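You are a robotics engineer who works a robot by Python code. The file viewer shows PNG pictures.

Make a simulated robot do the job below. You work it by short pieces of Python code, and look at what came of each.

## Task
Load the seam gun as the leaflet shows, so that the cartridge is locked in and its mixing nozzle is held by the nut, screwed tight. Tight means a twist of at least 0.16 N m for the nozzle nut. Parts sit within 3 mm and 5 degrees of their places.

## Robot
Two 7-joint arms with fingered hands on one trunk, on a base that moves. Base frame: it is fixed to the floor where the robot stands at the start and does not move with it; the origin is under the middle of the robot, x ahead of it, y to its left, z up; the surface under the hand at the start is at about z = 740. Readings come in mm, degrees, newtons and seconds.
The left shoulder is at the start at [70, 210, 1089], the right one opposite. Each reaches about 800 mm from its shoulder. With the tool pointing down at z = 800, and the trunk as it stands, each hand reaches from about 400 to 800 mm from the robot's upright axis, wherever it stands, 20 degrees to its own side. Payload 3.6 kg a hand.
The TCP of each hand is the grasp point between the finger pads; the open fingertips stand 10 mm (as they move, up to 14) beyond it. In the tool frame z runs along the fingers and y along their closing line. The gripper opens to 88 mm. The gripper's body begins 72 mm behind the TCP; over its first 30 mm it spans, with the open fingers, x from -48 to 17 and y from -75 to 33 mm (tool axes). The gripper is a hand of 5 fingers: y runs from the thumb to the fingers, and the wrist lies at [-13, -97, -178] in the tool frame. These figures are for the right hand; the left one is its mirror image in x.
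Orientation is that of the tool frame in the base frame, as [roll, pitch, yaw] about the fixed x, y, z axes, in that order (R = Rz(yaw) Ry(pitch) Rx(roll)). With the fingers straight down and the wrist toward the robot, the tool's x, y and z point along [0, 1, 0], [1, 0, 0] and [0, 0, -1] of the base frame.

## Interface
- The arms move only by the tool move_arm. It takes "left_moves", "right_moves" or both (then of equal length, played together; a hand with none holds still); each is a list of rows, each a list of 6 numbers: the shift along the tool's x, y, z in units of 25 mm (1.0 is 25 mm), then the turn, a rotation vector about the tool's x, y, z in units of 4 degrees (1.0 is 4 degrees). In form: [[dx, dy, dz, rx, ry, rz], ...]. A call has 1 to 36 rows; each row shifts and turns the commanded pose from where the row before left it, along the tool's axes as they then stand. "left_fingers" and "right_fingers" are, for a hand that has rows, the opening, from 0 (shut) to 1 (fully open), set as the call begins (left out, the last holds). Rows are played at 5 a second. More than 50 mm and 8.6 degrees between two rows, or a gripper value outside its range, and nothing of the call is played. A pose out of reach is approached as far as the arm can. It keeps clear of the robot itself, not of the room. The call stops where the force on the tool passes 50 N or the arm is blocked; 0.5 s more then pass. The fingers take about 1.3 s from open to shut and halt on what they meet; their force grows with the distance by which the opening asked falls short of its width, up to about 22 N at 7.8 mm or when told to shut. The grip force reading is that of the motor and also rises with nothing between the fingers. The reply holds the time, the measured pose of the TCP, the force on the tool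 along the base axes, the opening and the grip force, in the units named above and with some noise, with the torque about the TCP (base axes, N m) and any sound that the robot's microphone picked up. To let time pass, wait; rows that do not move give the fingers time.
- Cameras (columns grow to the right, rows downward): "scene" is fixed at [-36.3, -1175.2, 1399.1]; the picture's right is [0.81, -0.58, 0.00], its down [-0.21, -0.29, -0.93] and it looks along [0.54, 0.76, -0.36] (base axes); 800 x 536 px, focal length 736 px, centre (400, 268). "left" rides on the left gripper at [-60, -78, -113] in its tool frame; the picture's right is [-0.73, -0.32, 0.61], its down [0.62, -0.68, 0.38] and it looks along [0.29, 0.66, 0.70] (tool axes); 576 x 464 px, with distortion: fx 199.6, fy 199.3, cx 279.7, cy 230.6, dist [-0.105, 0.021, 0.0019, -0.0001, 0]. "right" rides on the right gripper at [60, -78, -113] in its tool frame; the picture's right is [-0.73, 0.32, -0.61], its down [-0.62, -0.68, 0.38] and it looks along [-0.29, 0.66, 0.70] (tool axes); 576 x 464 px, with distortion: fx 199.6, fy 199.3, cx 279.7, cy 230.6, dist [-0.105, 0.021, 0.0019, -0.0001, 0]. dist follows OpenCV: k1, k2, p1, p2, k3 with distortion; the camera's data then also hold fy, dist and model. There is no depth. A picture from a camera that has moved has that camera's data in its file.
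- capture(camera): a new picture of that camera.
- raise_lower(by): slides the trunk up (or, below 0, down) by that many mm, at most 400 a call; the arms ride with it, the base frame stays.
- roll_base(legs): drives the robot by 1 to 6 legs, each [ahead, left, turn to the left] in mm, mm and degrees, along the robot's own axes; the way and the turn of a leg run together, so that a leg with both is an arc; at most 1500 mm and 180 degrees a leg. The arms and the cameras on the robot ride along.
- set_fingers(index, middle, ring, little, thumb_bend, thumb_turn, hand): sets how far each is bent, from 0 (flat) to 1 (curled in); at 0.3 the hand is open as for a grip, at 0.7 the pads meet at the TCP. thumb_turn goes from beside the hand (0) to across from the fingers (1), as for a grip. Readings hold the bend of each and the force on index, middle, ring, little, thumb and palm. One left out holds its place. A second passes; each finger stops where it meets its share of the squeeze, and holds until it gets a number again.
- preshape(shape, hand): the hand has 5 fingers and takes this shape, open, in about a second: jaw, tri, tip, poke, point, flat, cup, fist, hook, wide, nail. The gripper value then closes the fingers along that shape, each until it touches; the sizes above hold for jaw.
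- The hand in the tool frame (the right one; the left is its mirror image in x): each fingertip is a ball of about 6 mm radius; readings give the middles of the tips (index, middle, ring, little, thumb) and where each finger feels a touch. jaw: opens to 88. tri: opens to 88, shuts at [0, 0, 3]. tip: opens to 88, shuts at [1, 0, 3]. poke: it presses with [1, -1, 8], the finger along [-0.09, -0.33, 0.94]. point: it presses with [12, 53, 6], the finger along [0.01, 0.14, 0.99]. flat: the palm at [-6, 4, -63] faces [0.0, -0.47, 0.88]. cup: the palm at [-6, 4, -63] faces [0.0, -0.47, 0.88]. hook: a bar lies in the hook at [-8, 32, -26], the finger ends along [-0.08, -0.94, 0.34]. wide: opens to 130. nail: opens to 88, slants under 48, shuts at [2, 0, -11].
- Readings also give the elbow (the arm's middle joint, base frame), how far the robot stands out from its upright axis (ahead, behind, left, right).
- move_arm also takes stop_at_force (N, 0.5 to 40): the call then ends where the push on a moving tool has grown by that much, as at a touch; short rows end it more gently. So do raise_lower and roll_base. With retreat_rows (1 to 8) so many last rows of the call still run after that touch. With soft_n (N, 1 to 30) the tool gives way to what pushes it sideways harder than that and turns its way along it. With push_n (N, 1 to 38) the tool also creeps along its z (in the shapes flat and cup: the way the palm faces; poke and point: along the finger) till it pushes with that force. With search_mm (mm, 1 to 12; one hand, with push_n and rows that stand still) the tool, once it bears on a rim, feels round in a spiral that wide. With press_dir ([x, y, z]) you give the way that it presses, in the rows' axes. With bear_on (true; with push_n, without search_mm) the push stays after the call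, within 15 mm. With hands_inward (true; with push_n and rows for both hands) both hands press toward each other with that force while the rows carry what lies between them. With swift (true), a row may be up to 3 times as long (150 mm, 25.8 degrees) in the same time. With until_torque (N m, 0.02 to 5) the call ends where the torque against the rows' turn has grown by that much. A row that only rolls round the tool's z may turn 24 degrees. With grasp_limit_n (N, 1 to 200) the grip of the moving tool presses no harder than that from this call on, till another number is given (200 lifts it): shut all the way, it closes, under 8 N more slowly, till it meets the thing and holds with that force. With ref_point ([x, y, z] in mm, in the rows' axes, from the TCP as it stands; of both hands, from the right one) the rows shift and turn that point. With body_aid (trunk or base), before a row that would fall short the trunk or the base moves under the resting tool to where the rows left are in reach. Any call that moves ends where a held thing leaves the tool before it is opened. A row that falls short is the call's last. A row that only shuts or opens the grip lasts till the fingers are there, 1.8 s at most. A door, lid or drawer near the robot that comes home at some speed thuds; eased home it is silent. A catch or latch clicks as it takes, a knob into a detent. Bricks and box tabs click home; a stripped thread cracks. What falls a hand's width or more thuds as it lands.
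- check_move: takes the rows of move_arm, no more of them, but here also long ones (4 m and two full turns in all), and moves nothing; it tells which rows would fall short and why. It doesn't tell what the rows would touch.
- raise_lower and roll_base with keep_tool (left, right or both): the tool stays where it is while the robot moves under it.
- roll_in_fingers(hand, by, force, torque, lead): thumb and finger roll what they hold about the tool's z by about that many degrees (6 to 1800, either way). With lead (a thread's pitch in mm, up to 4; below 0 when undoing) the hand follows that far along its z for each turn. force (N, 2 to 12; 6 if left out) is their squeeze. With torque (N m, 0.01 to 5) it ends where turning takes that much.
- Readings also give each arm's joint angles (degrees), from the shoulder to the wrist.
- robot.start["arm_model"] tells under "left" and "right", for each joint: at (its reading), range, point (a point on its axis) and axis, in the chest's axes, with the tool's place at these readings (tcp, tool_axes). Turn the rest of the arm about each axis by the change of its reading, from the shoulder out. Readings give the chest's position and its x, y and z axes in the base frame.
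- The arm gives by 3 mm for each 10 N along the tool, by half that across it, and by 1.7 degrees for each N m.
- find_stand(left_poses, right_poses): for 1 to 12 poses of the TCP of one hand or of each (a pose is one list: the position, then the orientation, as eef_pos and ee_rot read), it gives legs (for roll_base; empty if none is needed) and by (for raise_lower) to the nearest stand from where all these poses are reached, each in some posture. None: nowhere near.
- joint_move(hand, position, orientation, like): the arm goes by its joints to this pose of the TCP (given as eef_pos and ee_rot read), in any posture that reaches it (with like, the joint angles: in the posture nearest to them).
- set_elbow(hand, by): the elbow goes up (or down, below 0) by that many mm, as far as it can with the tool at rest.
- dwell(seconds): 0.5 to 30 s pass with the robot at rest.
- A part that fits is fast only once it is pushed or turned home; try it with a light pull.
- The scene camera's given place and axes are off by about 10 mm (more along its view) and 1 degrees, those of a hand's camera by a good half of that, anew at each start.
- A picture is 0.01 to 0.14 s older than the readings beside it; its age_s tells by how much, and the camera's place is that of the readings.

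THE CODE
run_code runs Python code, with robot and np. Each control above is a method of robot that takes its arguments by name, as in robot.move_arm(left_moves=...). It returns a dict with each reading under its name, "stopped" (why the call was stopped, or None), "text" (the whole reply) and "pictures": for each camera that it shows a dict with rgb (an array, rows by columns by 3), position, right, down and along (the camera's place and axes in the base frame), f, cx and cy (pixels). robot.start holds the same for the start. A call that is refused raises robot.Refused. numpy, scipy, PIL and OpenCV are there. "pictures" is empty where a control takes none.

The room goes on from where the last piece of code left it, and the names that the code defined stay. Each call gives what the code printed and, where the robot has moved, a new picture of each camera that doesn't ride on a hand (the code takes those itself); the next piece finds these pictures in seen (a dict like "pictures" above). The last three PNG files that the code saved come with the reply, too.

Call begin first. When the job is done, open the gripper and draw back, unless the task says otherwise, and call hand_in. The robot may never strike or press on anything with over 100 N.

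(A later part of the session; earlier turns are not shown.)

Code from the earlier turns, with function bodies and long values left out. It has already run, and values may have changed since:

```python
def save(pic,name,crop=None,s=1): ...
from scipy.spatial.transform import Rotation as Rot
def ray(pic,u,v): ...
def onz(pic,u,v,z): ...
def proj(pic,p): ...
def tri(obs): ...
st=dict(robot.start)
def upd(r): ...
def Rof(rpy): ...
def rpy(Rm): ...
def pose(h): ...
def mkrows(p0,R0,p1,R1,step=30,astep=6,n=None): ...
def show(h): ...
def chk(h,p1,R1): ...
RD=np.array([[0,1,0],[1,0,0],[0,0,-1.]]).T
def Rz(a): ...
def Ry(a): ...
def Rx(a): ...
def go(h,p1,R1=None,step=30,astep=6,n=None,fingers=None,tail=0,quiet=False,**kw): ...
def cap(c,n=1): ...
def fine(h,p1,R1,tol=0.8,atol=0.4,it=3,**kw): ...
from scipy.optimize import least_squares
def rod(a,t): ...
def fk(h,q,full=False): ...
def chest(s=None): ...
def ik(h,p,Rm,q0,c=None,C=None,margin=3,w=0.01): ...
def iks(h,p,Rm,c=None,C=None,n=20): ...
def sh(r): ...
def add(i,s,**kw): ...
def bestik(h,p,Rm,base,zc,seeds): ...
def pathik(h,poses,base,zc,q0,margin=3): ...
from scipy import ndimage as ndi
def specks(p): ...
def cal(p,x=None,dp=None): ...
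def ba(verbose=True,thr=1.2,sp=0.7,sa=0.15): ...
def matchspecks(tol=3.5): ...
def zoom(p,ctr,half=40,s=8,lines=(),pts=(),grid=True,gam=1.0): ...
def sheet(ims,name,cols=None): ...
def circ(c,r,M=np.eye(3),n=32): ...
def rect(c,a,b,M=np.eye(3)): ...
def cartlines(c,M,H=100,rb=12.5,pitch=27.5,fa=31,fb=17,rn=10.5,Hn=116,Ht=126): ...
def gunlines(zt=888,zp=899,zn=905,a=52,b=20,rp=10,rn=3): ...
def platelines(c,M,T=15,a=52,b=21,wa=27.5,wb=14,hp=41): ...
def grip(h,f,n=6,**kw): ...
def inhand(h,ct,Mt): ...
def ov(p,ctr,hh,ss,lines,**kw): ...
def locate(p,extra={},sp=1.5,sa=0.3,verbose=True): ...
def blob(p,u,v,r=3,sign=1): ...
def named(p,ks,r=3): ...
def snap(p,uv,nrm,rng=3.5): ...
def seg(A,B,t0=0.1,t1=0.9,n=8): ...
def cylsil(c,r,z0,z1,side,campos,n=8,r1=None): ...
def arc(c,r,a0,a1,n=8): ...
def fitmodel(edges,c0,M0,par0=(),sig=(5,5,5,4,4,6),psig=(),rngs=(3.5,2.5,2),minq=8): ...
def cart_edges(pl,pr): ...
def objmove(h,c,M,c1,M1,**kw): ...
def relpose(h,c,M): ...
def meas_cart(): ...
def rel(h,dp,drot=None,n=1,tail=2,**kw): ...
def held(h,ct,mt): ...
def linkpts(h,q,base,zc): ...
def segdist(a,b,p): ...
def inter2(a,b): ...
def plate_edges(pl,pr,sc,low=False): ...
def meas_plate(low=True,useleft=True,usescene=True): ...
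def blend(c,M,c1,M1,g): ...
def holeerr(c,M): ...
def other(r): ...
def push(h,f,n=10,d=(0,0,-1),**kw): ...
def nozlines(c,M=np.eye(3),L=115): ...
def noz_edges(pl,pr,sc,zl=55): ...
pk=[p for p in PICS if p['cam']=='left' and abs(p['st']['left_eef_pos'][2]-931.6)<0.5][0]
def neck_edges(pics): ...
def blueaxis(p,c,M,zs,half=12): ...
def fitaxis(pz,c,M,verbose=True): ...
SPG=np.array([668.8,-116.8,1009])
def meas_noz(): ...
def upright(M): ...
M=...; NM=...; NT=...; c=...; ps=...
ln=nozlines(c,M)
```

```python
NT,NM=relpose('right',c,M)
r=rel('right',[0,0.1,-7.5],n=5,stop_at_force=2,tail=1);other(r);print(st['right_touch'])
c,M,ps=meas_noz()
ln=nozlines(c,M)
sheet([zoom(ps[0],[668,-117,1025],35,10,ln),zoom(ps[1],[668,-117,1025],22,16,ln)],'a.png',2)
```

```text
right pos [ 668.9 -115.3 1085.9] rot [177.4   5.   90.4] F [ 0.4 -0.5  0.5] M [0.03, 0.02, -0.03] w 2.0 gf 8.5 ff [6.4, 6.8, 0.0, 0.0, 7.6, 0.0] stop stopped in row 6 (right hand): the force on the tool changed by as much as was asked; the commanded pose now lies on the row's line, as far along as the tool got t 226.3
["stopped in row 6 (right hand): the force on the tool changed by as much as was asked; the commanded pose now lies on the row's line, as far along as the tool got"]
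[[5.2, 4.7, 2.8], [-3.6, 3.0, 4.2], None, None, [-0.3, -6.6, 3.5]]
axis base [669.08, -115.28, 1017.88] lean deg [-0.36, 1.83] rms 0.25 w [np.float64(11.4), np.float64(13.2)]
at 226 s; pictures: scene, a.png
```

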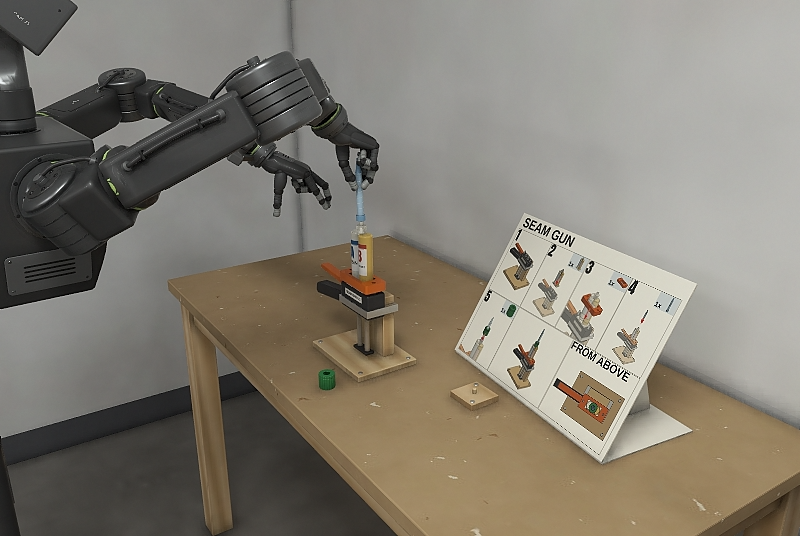

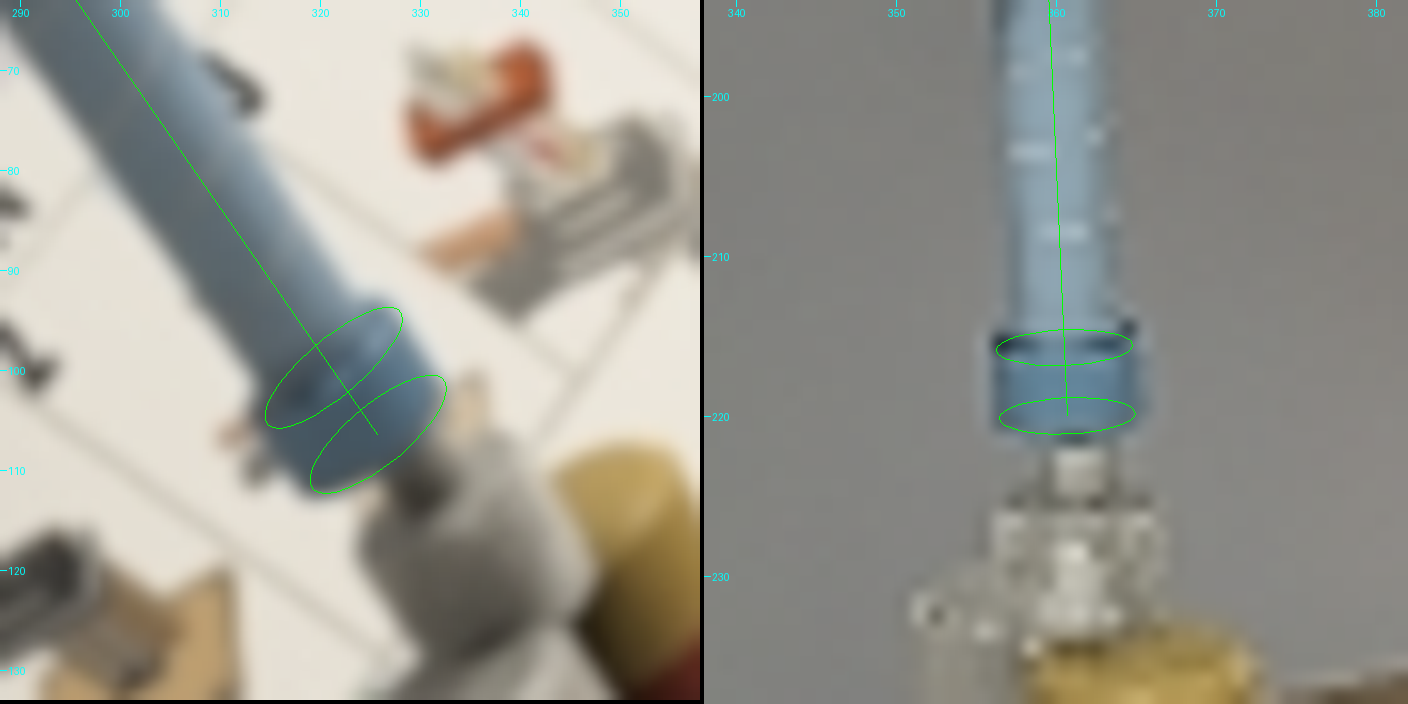

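```python
NT,NM=relpose('right',c,M)
r=rel('right',[-0.2,-1.3,0.6],n=1,stop_at_force=2,tail=1)
c,M,ps=meas_noz()
for it in range(3):
    e=SPG[:2]-c[:2]
    if np.linalg.norm(e)<0.6: break
    NT,NM=relpose('right',c,M)
    r=rel('right',np.r_[0.55*e,0],n=1,stop_at_force=2,tail=1)
    c,M,ps=meas_noz()
NT,NM=relpose('right',c,M)
r=rel('right',[0,0,-4],n=4,stop_at_force=2,tail=1);other(r);print(st['right_touch'])
c,M,ps=meas_noz()
ln=nozlines(c,M)
sheet([zoom(ps[0],[668,-117,1025],35,10,ln),zoom(ps[1],[668,-117,1025],22,16,ln)],'a.png',2)
```

```text
right pos [ 667.9 -116.4 1085.1] rot [177.3   5.   90.4] F [1.1 0.5 1.2] M [0.0, -0.02, 0.05] w 2.0 gf 7.8 ff [6.4, 6.4, 0.0, 0.0, 7.5, 0.0] stop None t 227.1
axis base [669.2, -115.22, 1017.08] lean deg [-0.9, 0.48] rms 0.27 w [np.float64(11.4), np.float64(13.3)]
right pos [ 667.2 -117.  1085.2] rot [177.3   5.   90.4] F [0.1 0.6 2.4] M [0.02, -0.02, 0.0] w 2.9 gf 7.7 ff [6.7, 6.0, 0.1, 0.0, 7.2, 0.0] stop None t 227.9
axis base [669.25, -115.4, 1017.18] lean deg [-1.66, -0.35] rms 0.34 w [np.float64(11.1), np.float64(13.3)]
right pos [ 667.5 -118.8 1085.6] rot [177.3   5.   90.3] F [0.6 0.1 0.1] M [-0.02, -0.03, 0.01] w 2.5 gf 9.9 ff [7.7, 7.8, 0.0, 0.0, 9.1, 0.0] stop None t 228.9
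axis base [668.45, -117.14, 1017.58] lean deg [-0.87, 0.81] rms 0.42 w [np.float64(11.5), np.float64(13.2)]
right pos [ 667.6 -117.9 1083.3] rot [177.3   5.   90.4] F [-0.5 -0.6 -1.4] M [0.04, -0.02, 0.01] w 2.5 gf 9.8 ff [7.7, 7.4, 0.1, 0.0, 9.0, 0.0] stop stopped in row 5 (right hand): the force on the tool changed by as much as was asked; the commanded pose now lies on the row's line, as far along as the tool got t 230.7
["stopped in row 5 (right hand): the force on the tool changed by as much as was asked; the commanded pose now lies on the row's line, as far along as the tool got"]
[[5.0, 5.2, 3.3], [-4.8, 3.1, 3.8], None, None, [0.3, -5.7, 3.0]]
axis base [668.43, -117.47, 1015.28] lean deg [-0.5, 0.31] rms 0.44 w [np.float64(11.4), np.float64(13.3)]
at 231 s; pictures: scene, a.png
```

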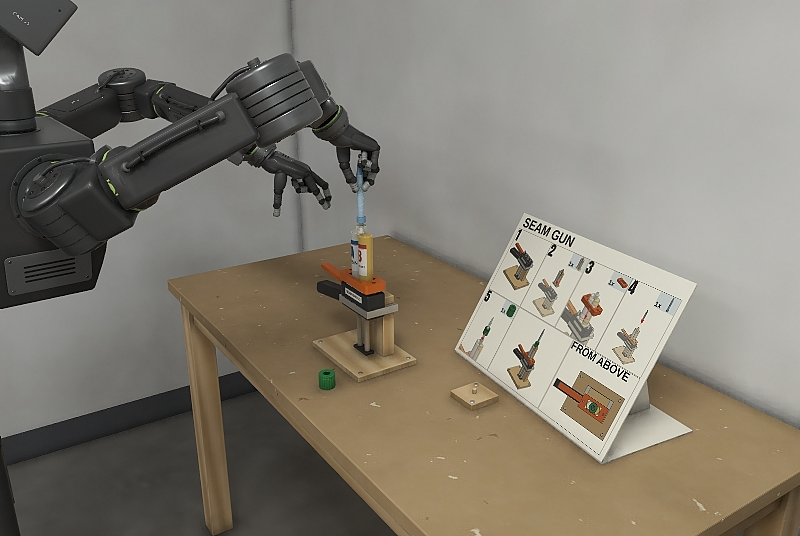

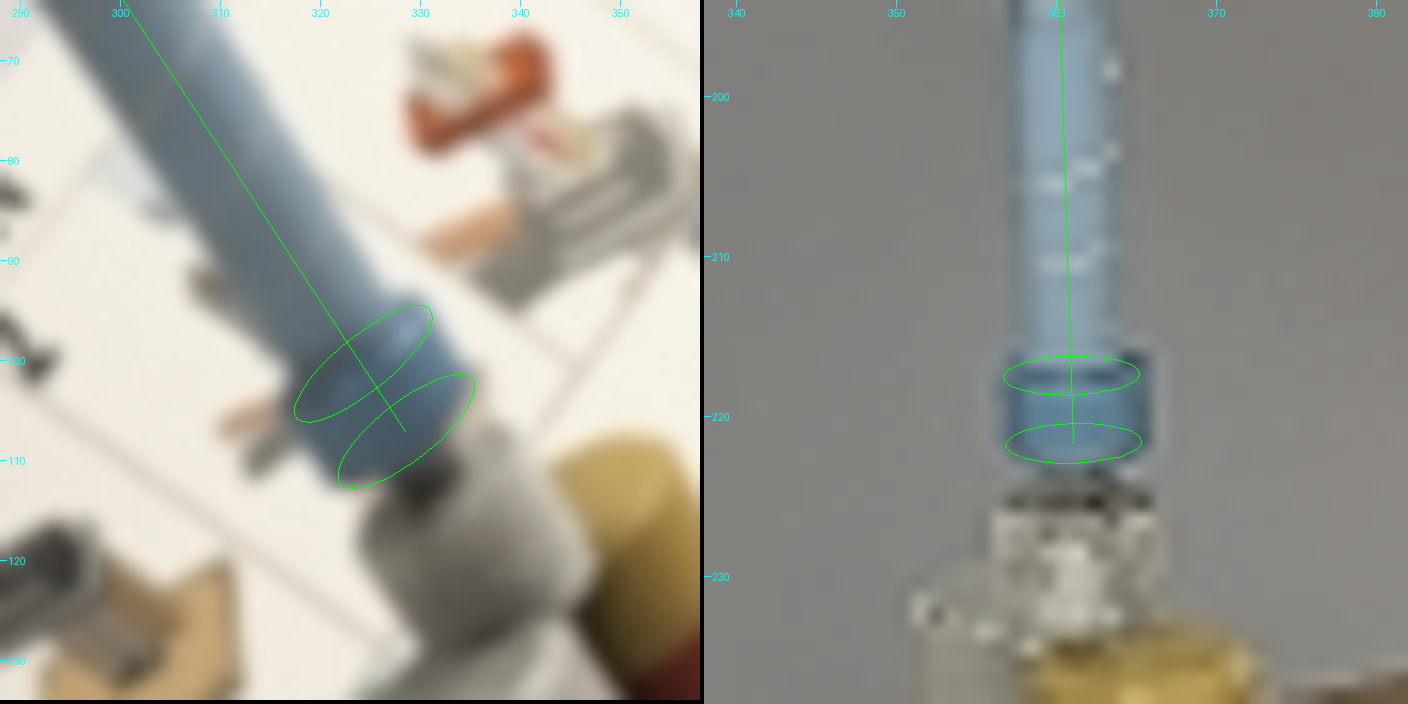

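```python
NT,NM=relpose('right',c,M)
r=rel('right',[0.2,0.3,-9],n=10,stop_at_force=3.5,tail=2);other(r);print(st['right_touch'])
c,M,ps=meas_noz()
ln=nozlines(c,M)
sheet([zoom(ps[0],[668,-117,1025],35,10,ln),zoom(ps[1],[668,-117,1025],22,16,ln)],'a.png',2)
```

```text
right pos [ 667.2 -116.6 1082.1] rot [177.3   5.   90.4] F [-0.1 -0.3  0.2] M [0.02, 0.0, 0.01] w 2.3 gf 9.9 ff [7.9, 7.0, 0.0, 0.1, 9.4, 0.0] stop stopped in row 5 (right hand): the force on the tool changed by as much as was asked; the commanded pose now lies on the row's line, as far along as the tool got t 232.2
["stopped in row 5 (right hand): the force on the tool changed by as much as was asked; the commanded pose now lies on the row's line, as far along as the tool got"]
[[5.7, 4.7, 2.9], [-4.2, 2.4, 4.4], None, None, [1.0, -4.9, 3.3]]
axis base [668.28, -117.69, 1014.08] lean deg [-0.03, 1.05] rms 0.37 w [np.float64(11.6), np.float64(13.2)]
at 232 s; pictures: scene, a.png
```

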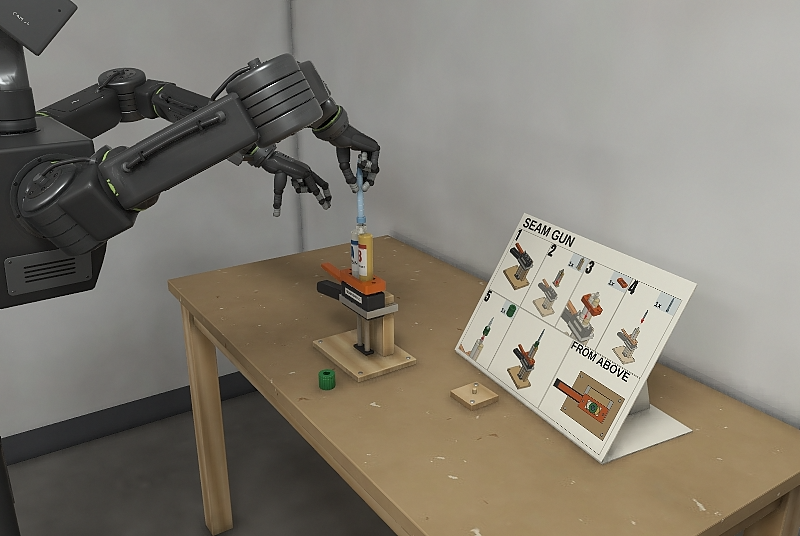

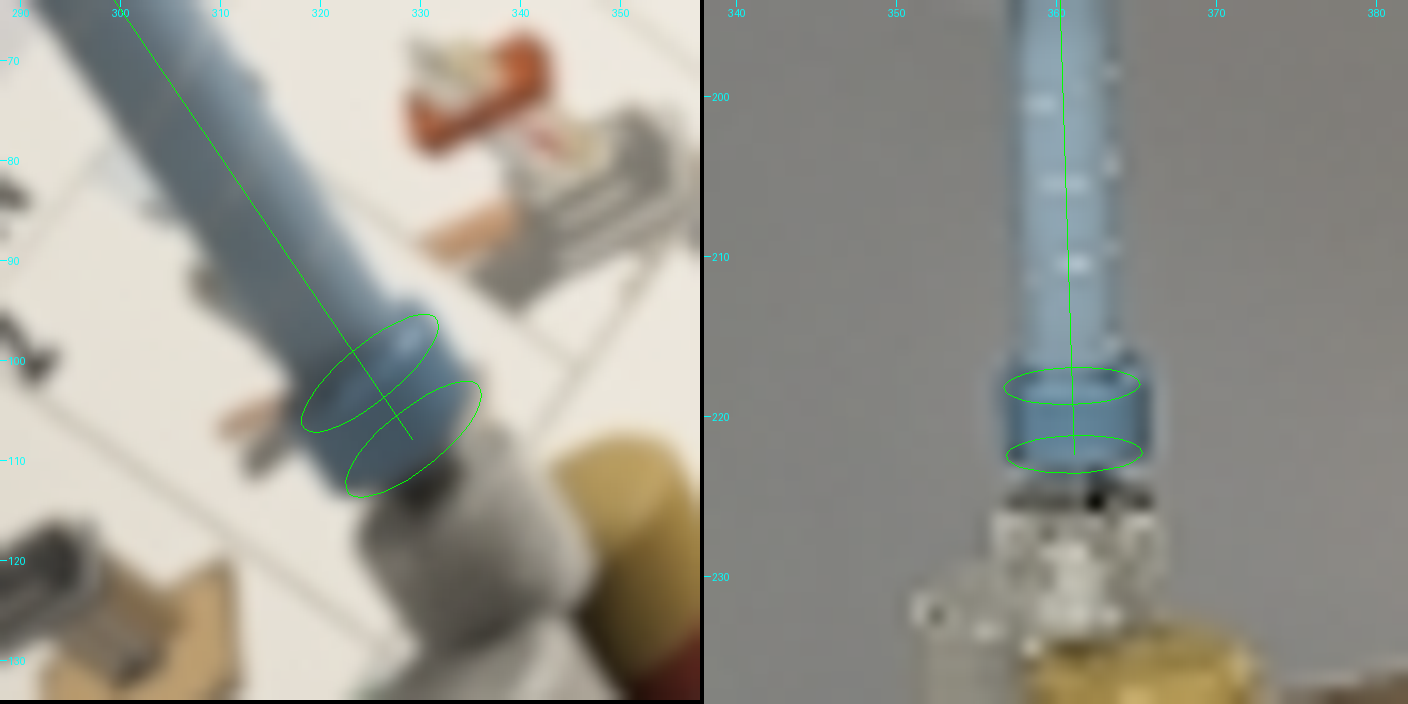

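```python
NT,NM=relpose('right',c,M)
r=push('right',5,12);print(st['right_touch'])
c,M,ps=meas_noz()
ln=nozlines(c,M)
sheet([zoom(ps[0],[668,-117,1025],35,10,ln),zoom(ps[1],[668,-117,1025],22,16,ln)],'a.png',2)
```

```text
right pos [ 667.8 -116.8 1080.8] rot [177.3   5.   90.4] F [-0.8 -0.9  4.1] M [0.01, 0.0, 0.03] w 2.9 gf 10.2 ff [6.8, 6.7, 0.0, 0.0, 10.1, 0.0] stop None t 234.7
mean [0.12, -0.06, 3.94]
[]
[[6.4, 5.2, 3.1], [-3.7, 1.1, 3.4], None, None, [-0.4, -5.4, 2.6]]
axis base [668.36, -117.86, 1012.78] lean deg [-0.3, 2.22] rms 0.44 w [np.float64(11.9), np.float64(13.2)]
at 235 s; pictures: scene, a.png
```

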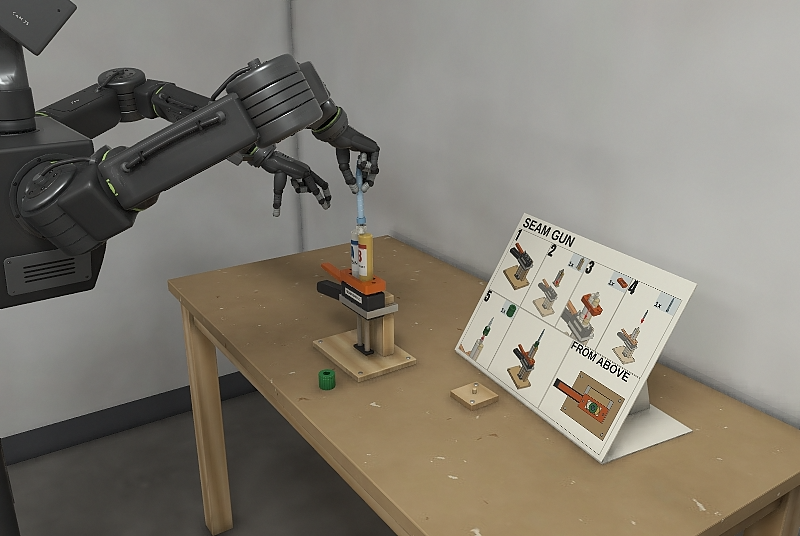

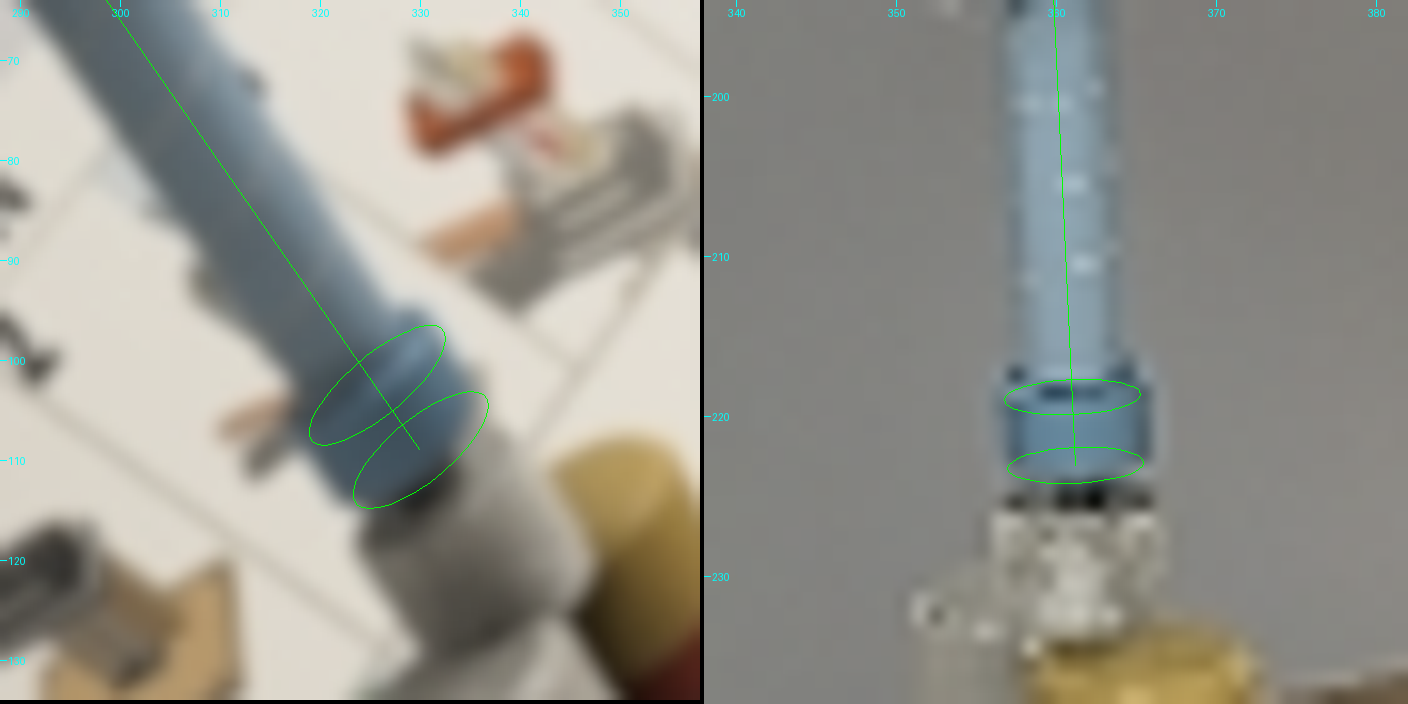

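```python
NT,NM=relpose('right',c,M)
r=push('right',9,14);print(st['right_touch'])
c,M,ps=meas_noz()
ln=nozlines(c,M)
sheet([zoom(ps[0],[668,-117,1025],35,10,ln),zoom(ps[1],[668,-117,1025],22,16,ln)],'a.png',2)
```

```text
right pos [ 666.8 -116.6 1075.1] rot [177.3   5.   90.4] F [-0.4 -0.7  7.9] M [-0.05, -0.01, -0.01] w 2.9 gf 9.9 ff [8.9, 9.1, 0.0, 0.0, 10.5, 0.0] stop None t 237.7
mean [0.01, -0.09, 6.56]
['heard: snap']
[[6.5, 5.3, 3.3], [-2.8, 2.5, 5.5], None, None, [0.8, -4.0, 2.9]]
axis base [668.57, -117.93, 1007.08] lean deg [-0.83, 2.46] rms 0.37 w [np.float64(12.2), np.float64(13.2)]
at 238 s; pictures: scene, a.png
```

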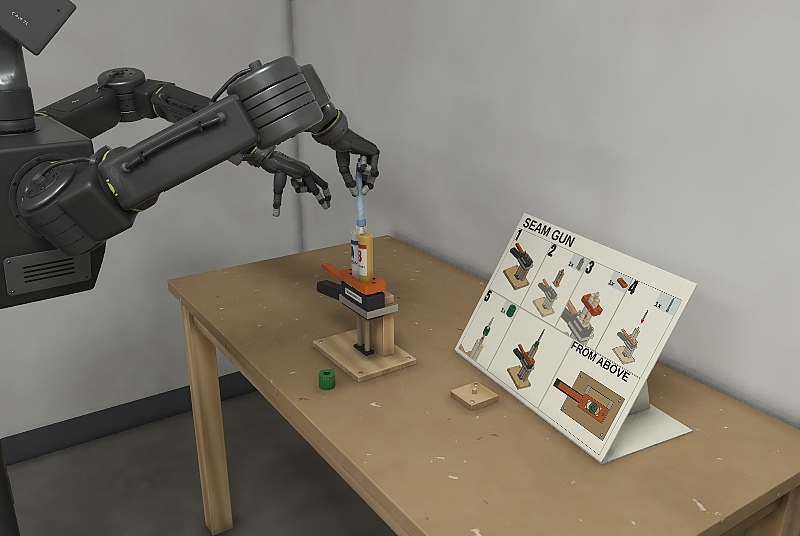

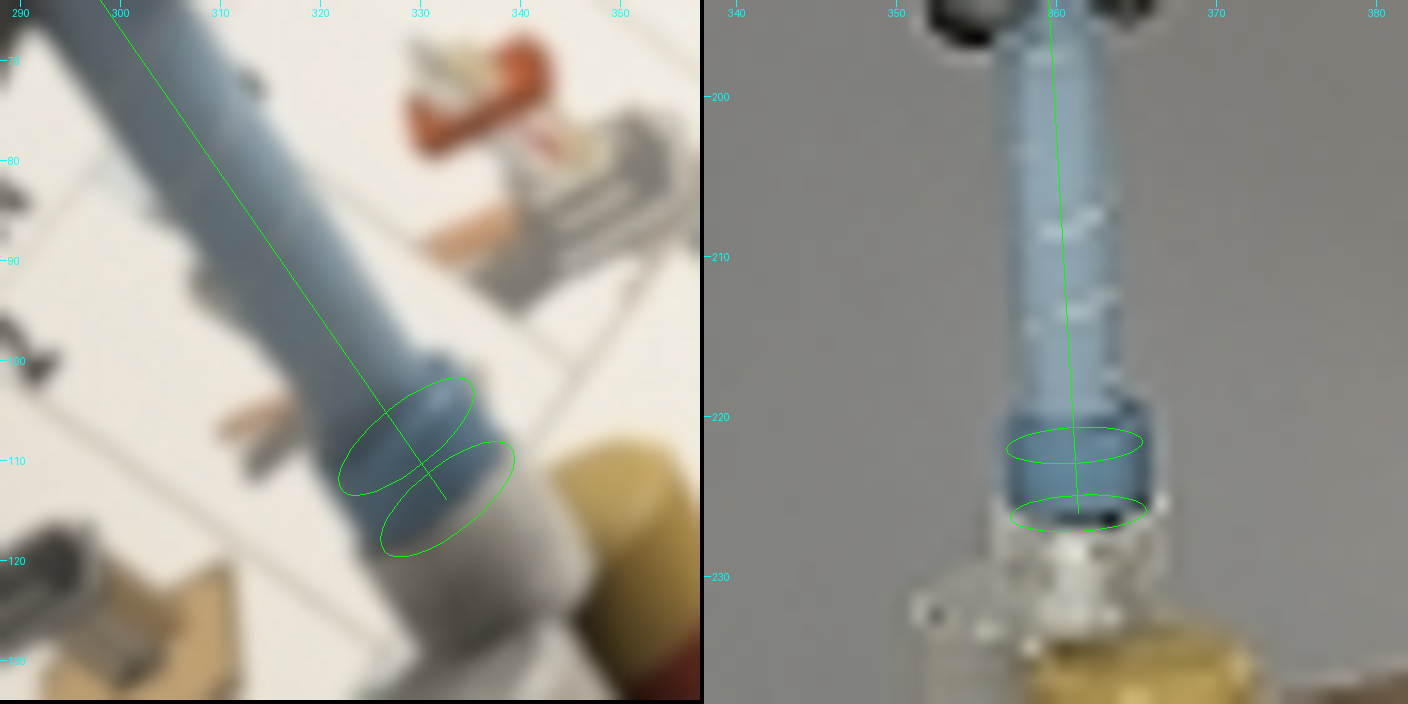

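```python
r=rel('right',[0.3,-1.0,2],n=2,tail=2);print(st['right_mean force'])
r=grip('right',0.35,6)
c=np.array([668.8,-116.8,1009]);M=np.eye(3);NT,NM=relpose('right',c,M)
c,M,ps=meas_noz()
r=rel('right',[0,0,75],n=10,tail=0,stop_at_force=2.5);other(r)
r=go('right',[560,-230,1160],RD,step=20,tail=1);other(r)
ps=[cap('left',3),cap('scene',3)]
locate(ps[0],named(ps[0],['A','B'],3),verbose=False)
c,M=fitaxis([(ps[0],np.arange(14,80,4)),(ps[1],np.arange(14,84,4))],SPG,np.eye(3))
ln=nozlines(c,M)
sheet([zoom(ps[0],[668,-117,1060],70,5,ln),zoom(ps[1],[668,-117,1060],44,8,ln)],'a.png',2)
```

```text
right pos [ 667.  -116.9 1075.4] rot [177.4   5.   90.4] F [-0.1 -1.   5.6] M [0.02, -0.01, -0.02] w 2.4 gf 10.0 ff [7.8, 6.6, 0.1, 0.1, 10.0, 0.1] stop None t 238.6
[0.0, -0.37, 5.04]
right pos [ 667.1 -117.1 1075.1] rot [177.4   5.   90.4] F [ 0.4  0.6 -0.5] M [0.0, -0.01, -0.03] w 30.1 gf 0.0 ff [0.1, 0.0, 0.1, 0.0, 0.0, 0.0] stop None t 241.4
[[6.5, 21.9, 3.6], [-6.3, 21.1, 3.0], [-21.2, -5.5, -46.0], [-30.0, -7.5, -51.5], [0.5, -21.5, 3.6]]
axis base [668.6, -117.69, 1009.0] lean deg [-0.17, 1.66] rms 0.41 w [np.float64(11.6), np.float64(13.2)]
right pos [ 666.3 -118.8 1147.9] rot [177.4   5.   90.4] F [-0.1 -0.1 -0.6] M [0.02, 0.02, 0.0] w 30.1 gf 0.0 ff [0.0, 0.1, 0.0, 0.0, 0.0, 0.0] stop None t 245.2
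[]
right pos [ 561.  -228.7 1160.1] rot [179.8   0.3  90. ] F [ 0.3 -0.4  1.5] M [0.03, -0.03, 0.01] w 30.1 gf 0.1 ff [0.1, 0.0, 0.0, 0.0, 0.0, 0.0] stop None t 247.4
[]
axis base [668.83, -117.22, 1009.0] lean deg [-0.56, 1.04] rms 0.3 w [np.float64(11.4), np.float64(12.9)]
at 247 s; pictures: scene, a.png
```

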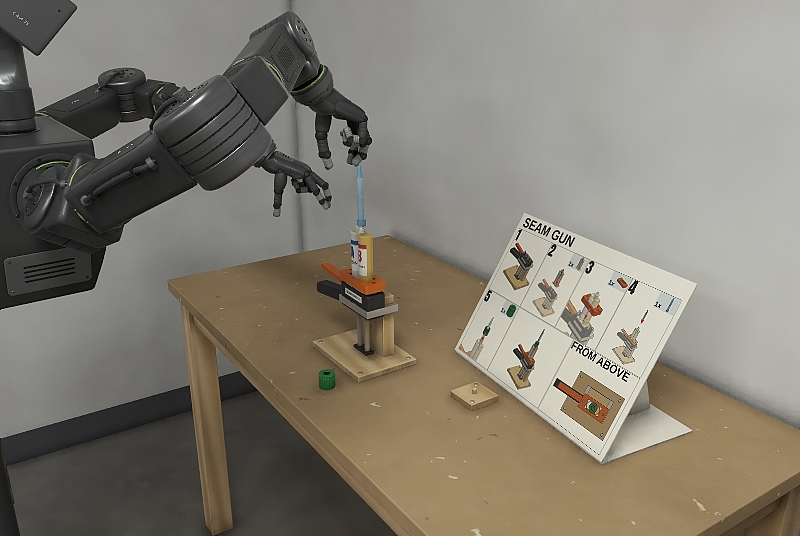

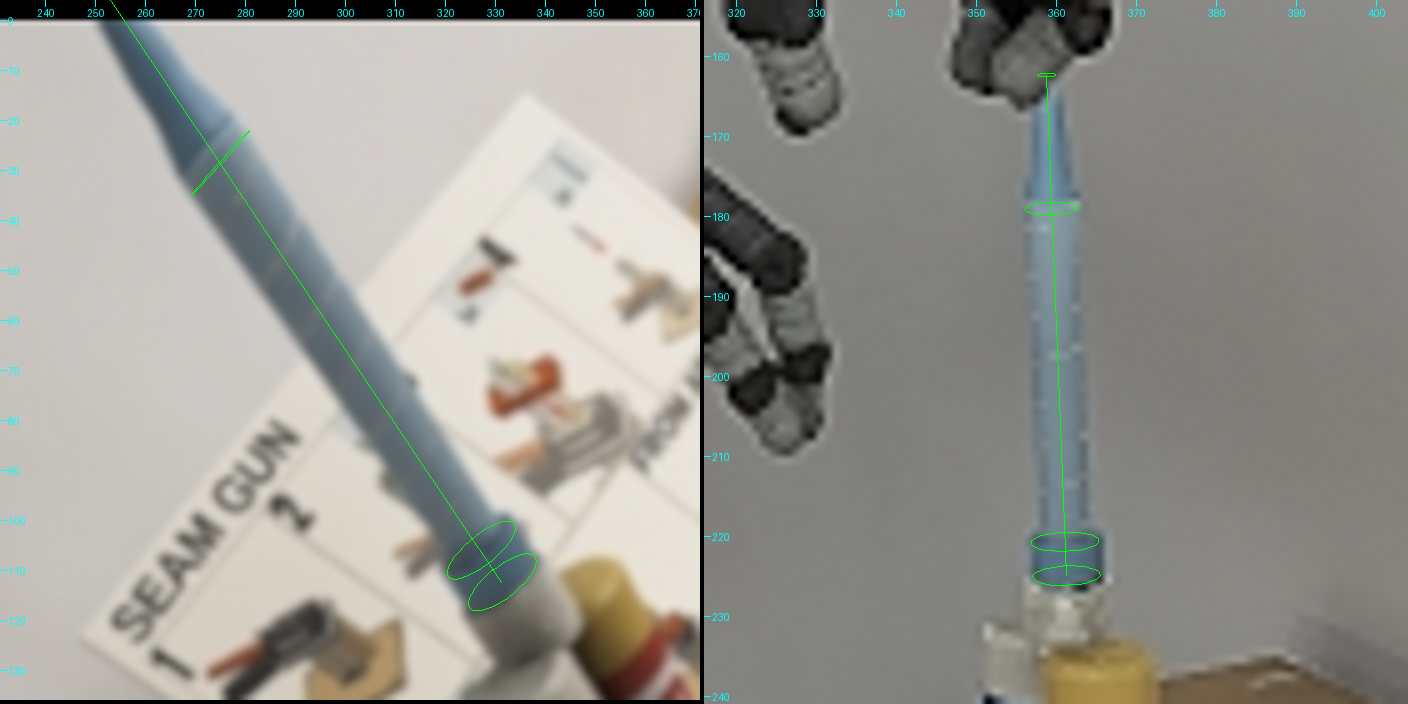

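```python
AN=35
def Rn_(yaw): return Rz(yaw)@RD@Ry(AN)
def yawrange(base,zc,z=1020,q0=(110,55,-110,105,-100,45,-110)):
    c=np.array([base[0],base[1],zc]);C=Rz(base[2]);res=[]
    q00,e=ik('right',[668.8,-117,z],Rn_(0),np.array(q0,float),c,C,margin=5)
    for sg in (1,-1):
        q=q00.copy();last=(0,q)
        for a in range(5,150,5):
            q,e=ik('right',[668.8,-117,z],Rn_(sg*a),q,c,C,margin=5)
            if e>1: break
            last=(sg*a,q)
        res.append((last[0],last[1].round().astype(int).tolist()))
    return res
for base,zc in [((104,28,0),1140),((104,-50,0),1140),((180,-50,0),1140),((180,28,0),1140),((104,100,0),1140),((104,28,0),1060),((104,28,0),1220),((150,-120,0),1140)]:
    print(base,zc,yawrange(base,zc))
print(pathik('right',[([554,-170,z],Rn_(0)) for z in (1100,1000,900,800,758)],(104,28,0),1140,st['right_joint angles']))
print(pathik('right',[([554,-170,z],Rn_(-20)) for z in (1100,1000,900,800,758)],(104,28,0),1140,st['right_joint angles']))
print(pathik('right',[([668,-117,z],Rn_(0)) for z in (1160,1100,1020)],(104,28,0),1140,st['right_joint angles']))
```

```text
(104, 28, 0) 1140 [(30, [71, 47, -57, 86, -77, 66, -167]), (-90, [133, 7, -142, 103, -91, 76, 2])]
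(104, -50, 0) 1140 [(35, [84, 41, -78, 84, -68, 56, -167]), (-90, [132, -6, -140, 93, -81, 76, 1])]
(180, -50, 0) 1140 [(45, [76, 46, -68, 99, -70, 62, -167]), (-100, [142, -13, -140, 103, -66, 76, 13])]
(180, 28, 0) 1140 [(35, [78, 61, -72, 104, -67, 57, -167]), (-95, [141, 4, -142, 117, -83, 76, 15])]
(104, 100, 0) 1140 [(20, [80, 60, -73, 89, -68, 56, -167]), (-85, [133, 25, -142, 111, -106, 76, -4])]
(104, 28, 0) 1060 [(30, [95, 49, -79, 83, -61, 63, -167]), (-90, [144, 7, -142, 100, -82, 76, -9])]
(104, 28, 0) 1220 [(25, [68, 51, -69, 89, -77, 51, -167]), (-85, [121, 10, -141, 105, -106, 76, 9])]
(150, -120, 0) 1140 [(45, [87, 35, -83, 89, -65, 53, -167]), (-85, [136, -15, -135, 95, -75, 76, 4])]
[([138, 78, -122, 127, -84, 48, -117], np.float64(0.0)), ([127, 80, -130, 131, -102, 36, -111], np.float64(0.0)), ([106, 76, -130, 127, -130, 23, -95], np.float64(0.0)), ([74, 71, -112, 117, -160, 17, -75], np.float64(0.0)), ([53, 68, -94, 111, -161, 15, -81], np.float64(0.0))]
[([139, 76, -121, 136, -105, 58, -81], np.float64(0.0)), ([125, 78, -128, 140, -130, 50, -70], np.float64(0.0)), ([105, 74, -131, 136, -158, 44, -54], np.float64(0.0)), ([3, 58, -32, 125, -161, 47, -90], np.float64(0.1)), ([-6, 46, -23, 118, -161, 44, -104], np.float64(0.0))]
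[([127, 52, -112, 99, -73, 47, -122], np.float64(0.0)), ([123, 54, -115, 104, -81, 39, -118], np.float64(0.0)), ([116, 55, -120, 107, -93, 30, -112], np.float64(0.0))]
at 247 s; pictures: none, as the robot has not moved
```

```python
for zc in (1040,980):
  for yw in (0,15):
    print(zc,yw,pathik('right',[([554,-170,z],Rn_(yw)) for z in (1000,900,800,758)],(104,28,0),zc,st['right_joint angles']))
r=go('left',[580,170,1130],Rz(-20)@RD,step=20);other(r)
r=go('right',[545,-230,1080],Rn_(0),step=20,fingers=0.62);other(r)
r=upd(robot.raise_lower(by=-140));show('right');show('left');other(r)
r=go('right',[552.5,-171,830],Rn_(0),step=15,tail=2);other(r);print(st['right_joint angles'])
p=cap('right',4);locate(p,named(p,['B'],3));print(p['id'])
def nutlines(c,M=np.eye(3),ro=15,H=26,ri=6.5):
    c=np.array(c);f=lambda z:c+M@np.array([0,0,z])
    return [circ(f(0),ro,M),circ(f(H),ro,M),circ(f(H),ri,M)]
UB=np.array([553.9,-169.9,739.3])
q=cap('scene',3)
sheet([zoom(p,UB+[0,0,15],44,8,nutlines(UB)),zoom(q,UB+[0,0,15],22,16,nutlines(UB)),zoom(p,UB+[0,0,15],44,8,gam=0.6),zoom(pk,UB+[0,0,15],29,12,nutlines(UB))],'a.png',2)
```

```text
1040 0 [([138, 78, -122, 127, -84, 48, -117], np.float64(0.0)), ([127, 80, -130, 131, -102, 36, -111], np.float64(0.0)), ([106, 76, -130, 127, -130, 23, -95], np.float64(0.0)), ([94, 74, -125, 123, -144, 20, -85], np.float64(0.0))]
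1040 15 [([133, 76, -119, 119, -64, 48, -145], np.float64(0.0)), ([123, 77, -127, 122, -73, 35, -148], np.float64(0.0)), ([109, 73, -133, 119, -78, 18, -153], np.float64(0.0)), ([102, 70, -133, 115, -77, 12, -157], np.float64(0.0))]
980 0 [([143, 74, -117, 122, -75, 55, -119], np.float64(0.0)), ([134, 79, -125, 129, -91, 44, -115], np.float64(0.0)), ([120, 79, -132, 130, -112, 30, -107], np.float64(0.0)), ([112, 77, -132, 128, -124, 25, -99], np.float64(0.0))]
980 15 [([137, 73, -114, 114, -59, 56, -144], np.float64(0.0)), ([128, 77, -121, 121, -68, 43, -146], np.float64(0.0)), ([117, 77, -128, 122, -76, 29, -150], np.float64(0.0)), ([111, 75, -131, 120, -78, 22, -152], np.float64(0.0))]
left pos [ 581.4  169.4 1132.6] rot [179.7  -0.1  70. ] F [ 0.3  0.7 -0.5] M [0.02, -0.02, 0.02] w 82.2 gf 0.0 ff [0.1, 0.1, 0.1, 0.0, 0.0, 0.0] stop None t 250.0
[]
right pos [ 545.2 -231.2 1083.1] rot [-179.8  -35.5   90. ] F [ 0.3 -0.1  0.2] M [0.0, -0.03, 0.0] w 55.0 gf 0.0 ff [0.1, 0.0, 0.0, 0.0, 0.0, 0.0] stop None t 251.7
[]
right pos [ 544.5 -230.3  943.2] rot [-179.7  -35.3   89.9] F [-0.4 -0.2  0.2] M [-0.01, 0.0, 0.0] w 55.0 gf 0.1 ff [0.0, 0.0, 0.0, 0.1, 0.1, 0.0] stop None t 254.0
left pos [579.  169.9 992.7] rot [179.7  -0.1  70. ] F [-0.4 -0.5 -0.2] M [0.01, -0.03, 0.0] w 82.2 gf 0.0 ff [0.1, 0.1, 0.0, 0.0, 0.0, 0.0] stop None t 254.0
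[]
right pos [ 554.5 -170.3  831.1] rot [-180.   -34.9   89.7] F [ 0.1 -0.3 -0.5] M [-0.02, 0.0, -0.03] w 55.0 gf 0.0 ff [0.0, 0.0, 0.0, 0.0, 0.0, 0.0] stop None t 256.6
[]
[115.3, 80.1, -123.1, 130.8, -109.5, 33.6, -108.0]
133 n 15 dp [0.4, 0.74, -0.17, -0.07, 0.09, 0.02] rms 0.54
133
at 257 s; pictures: scene, a.png
```

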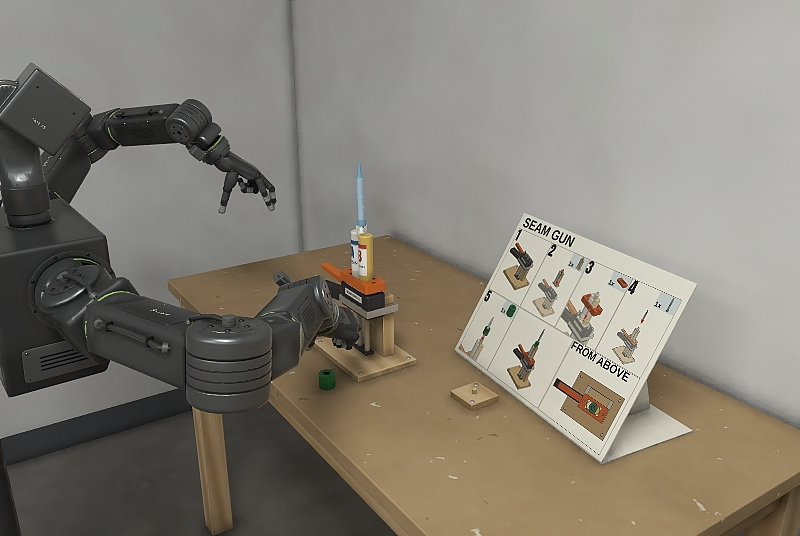

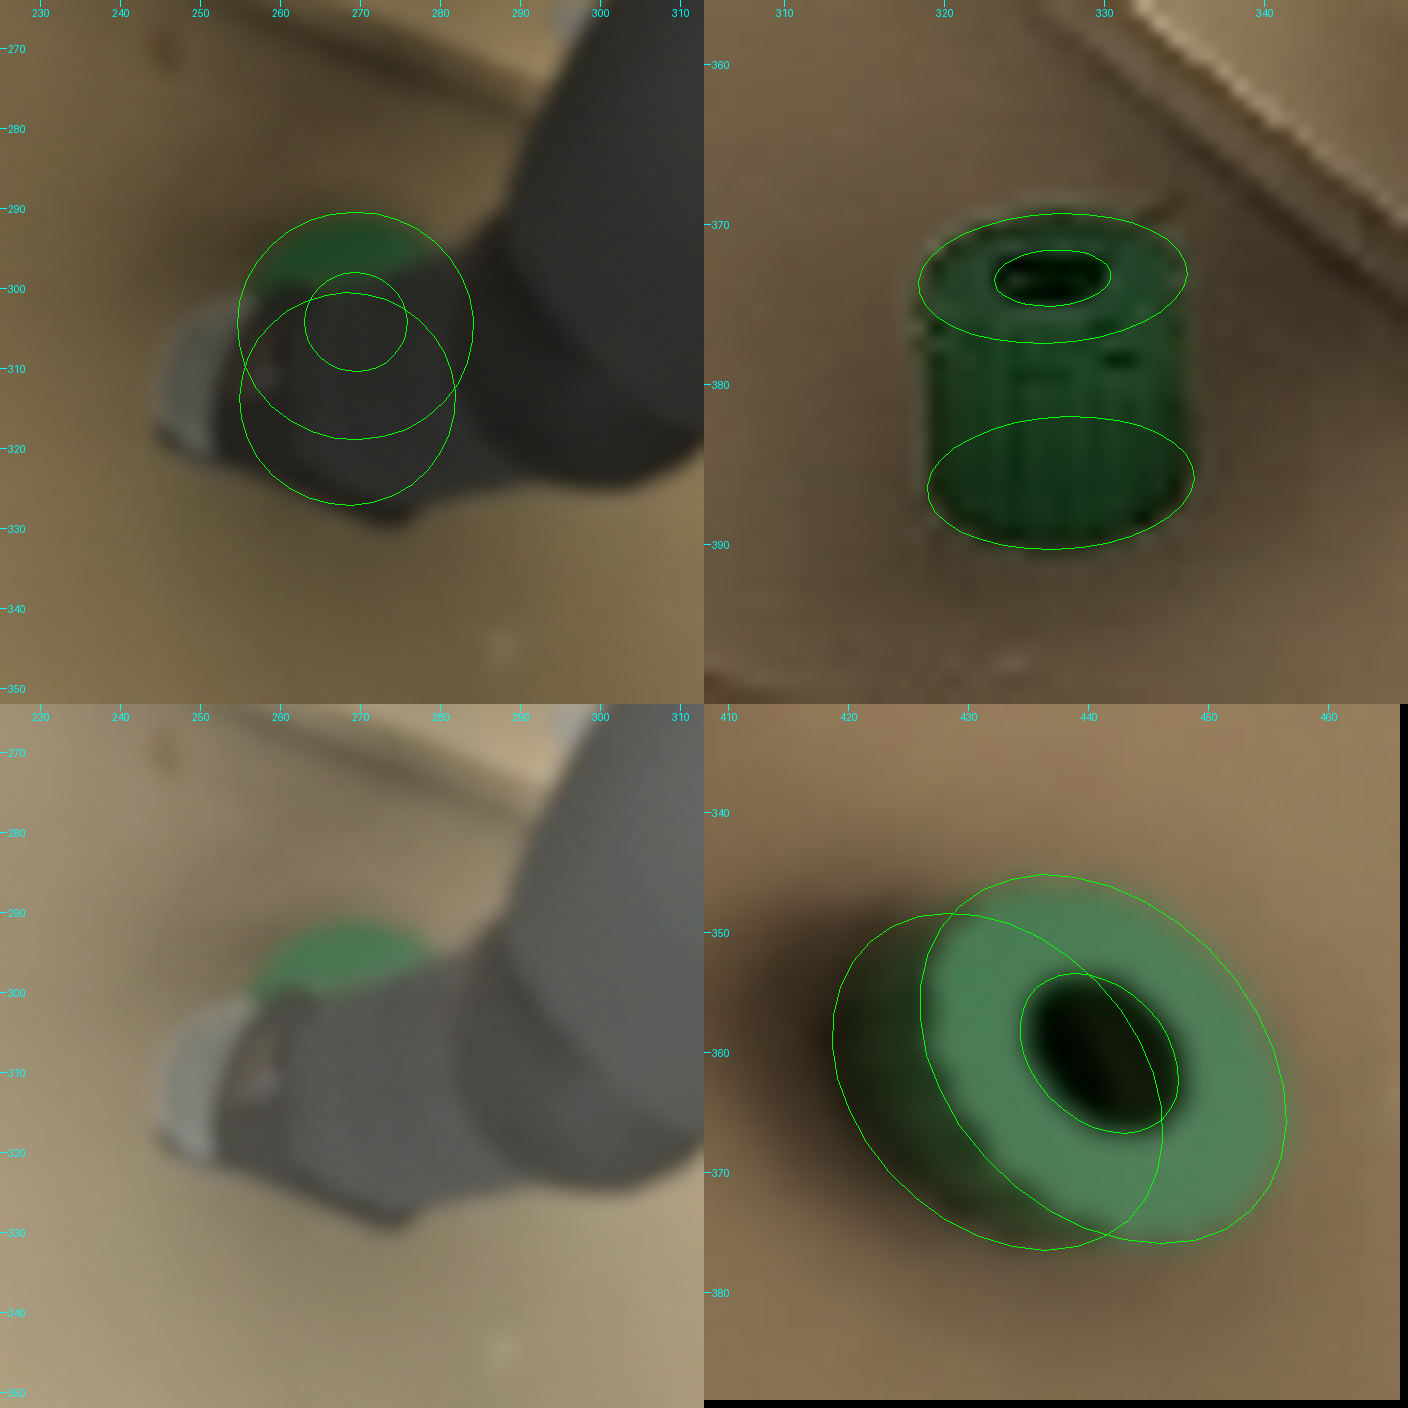

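```python
r=go('right',[554,-171.6,785],Rn_(0),step=10,fingers=0.55,stop_at_force=4,tail=1)
r=go('right',[554,-171.6,758],Rn_(0),step=5,stop_at_force=3,tail=2);other(r)
p=cap('right',4);locate(p,named(p,['B'],3));print(p['id'])
def truepose(h,p):
    p0,R0=pose(h);c=cal(p);c0=cal(p,None,np.zeros(6))
    D=np.array([c['right'],c['down'],c['along']]).T@np.array([c0['right'],c0['down'],c0['along']])
    return c['position']+D@(p0-c0['position']),D@R0
p0,R0=truepose('right',p);print(p0,p0+np.array(st['right_fingertips'])@R0.T)
q=cap('scene',3)
sheet([zoom(p,UB+[0,0,15],58,6,nutlines(UB)),zoom(q,UB+[0,0,25],35,10,nutlines(UB))],'a.png',2)
```

```text
right pos [ 553.6 -174.4  783. ] rot [179.9 -35.1  90.2] F [0.3 0.8 0.8] M [-0.02, 0.01, -0.03] w 49.1 gf 0.0 ff [0.0, 0.0, 0.0, 0.0, 0.1, 0.1] stop None t 258.9
right pos [ 553.8 -170.2  757.5] rot [179.9 -35.1  90.2] F [0.3 0.8 0.1] M [0.0, 0.0, -0.01] w 49.1 gf 0.1 ff [0.1, 0.0, 0.0, 0.1, 0.1, 0.0] stop None t 260.7
[]
135 n 16 dp [-0.95, 1.25, 0.37, 0.1, 0.1, -0.06] rms 1.17
135
[ 553.2 -169.8  756.5] [[ 582.7 -161.7  757.5]
 [ 583.2 -173.9  750.3]
 [ 547.7 -213.6  781.9]
 [ 545.7 -223.9  781.4]
 [ 522.3 -169.2  753.1]]
at 261 s; pictures: scene, a.png
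```

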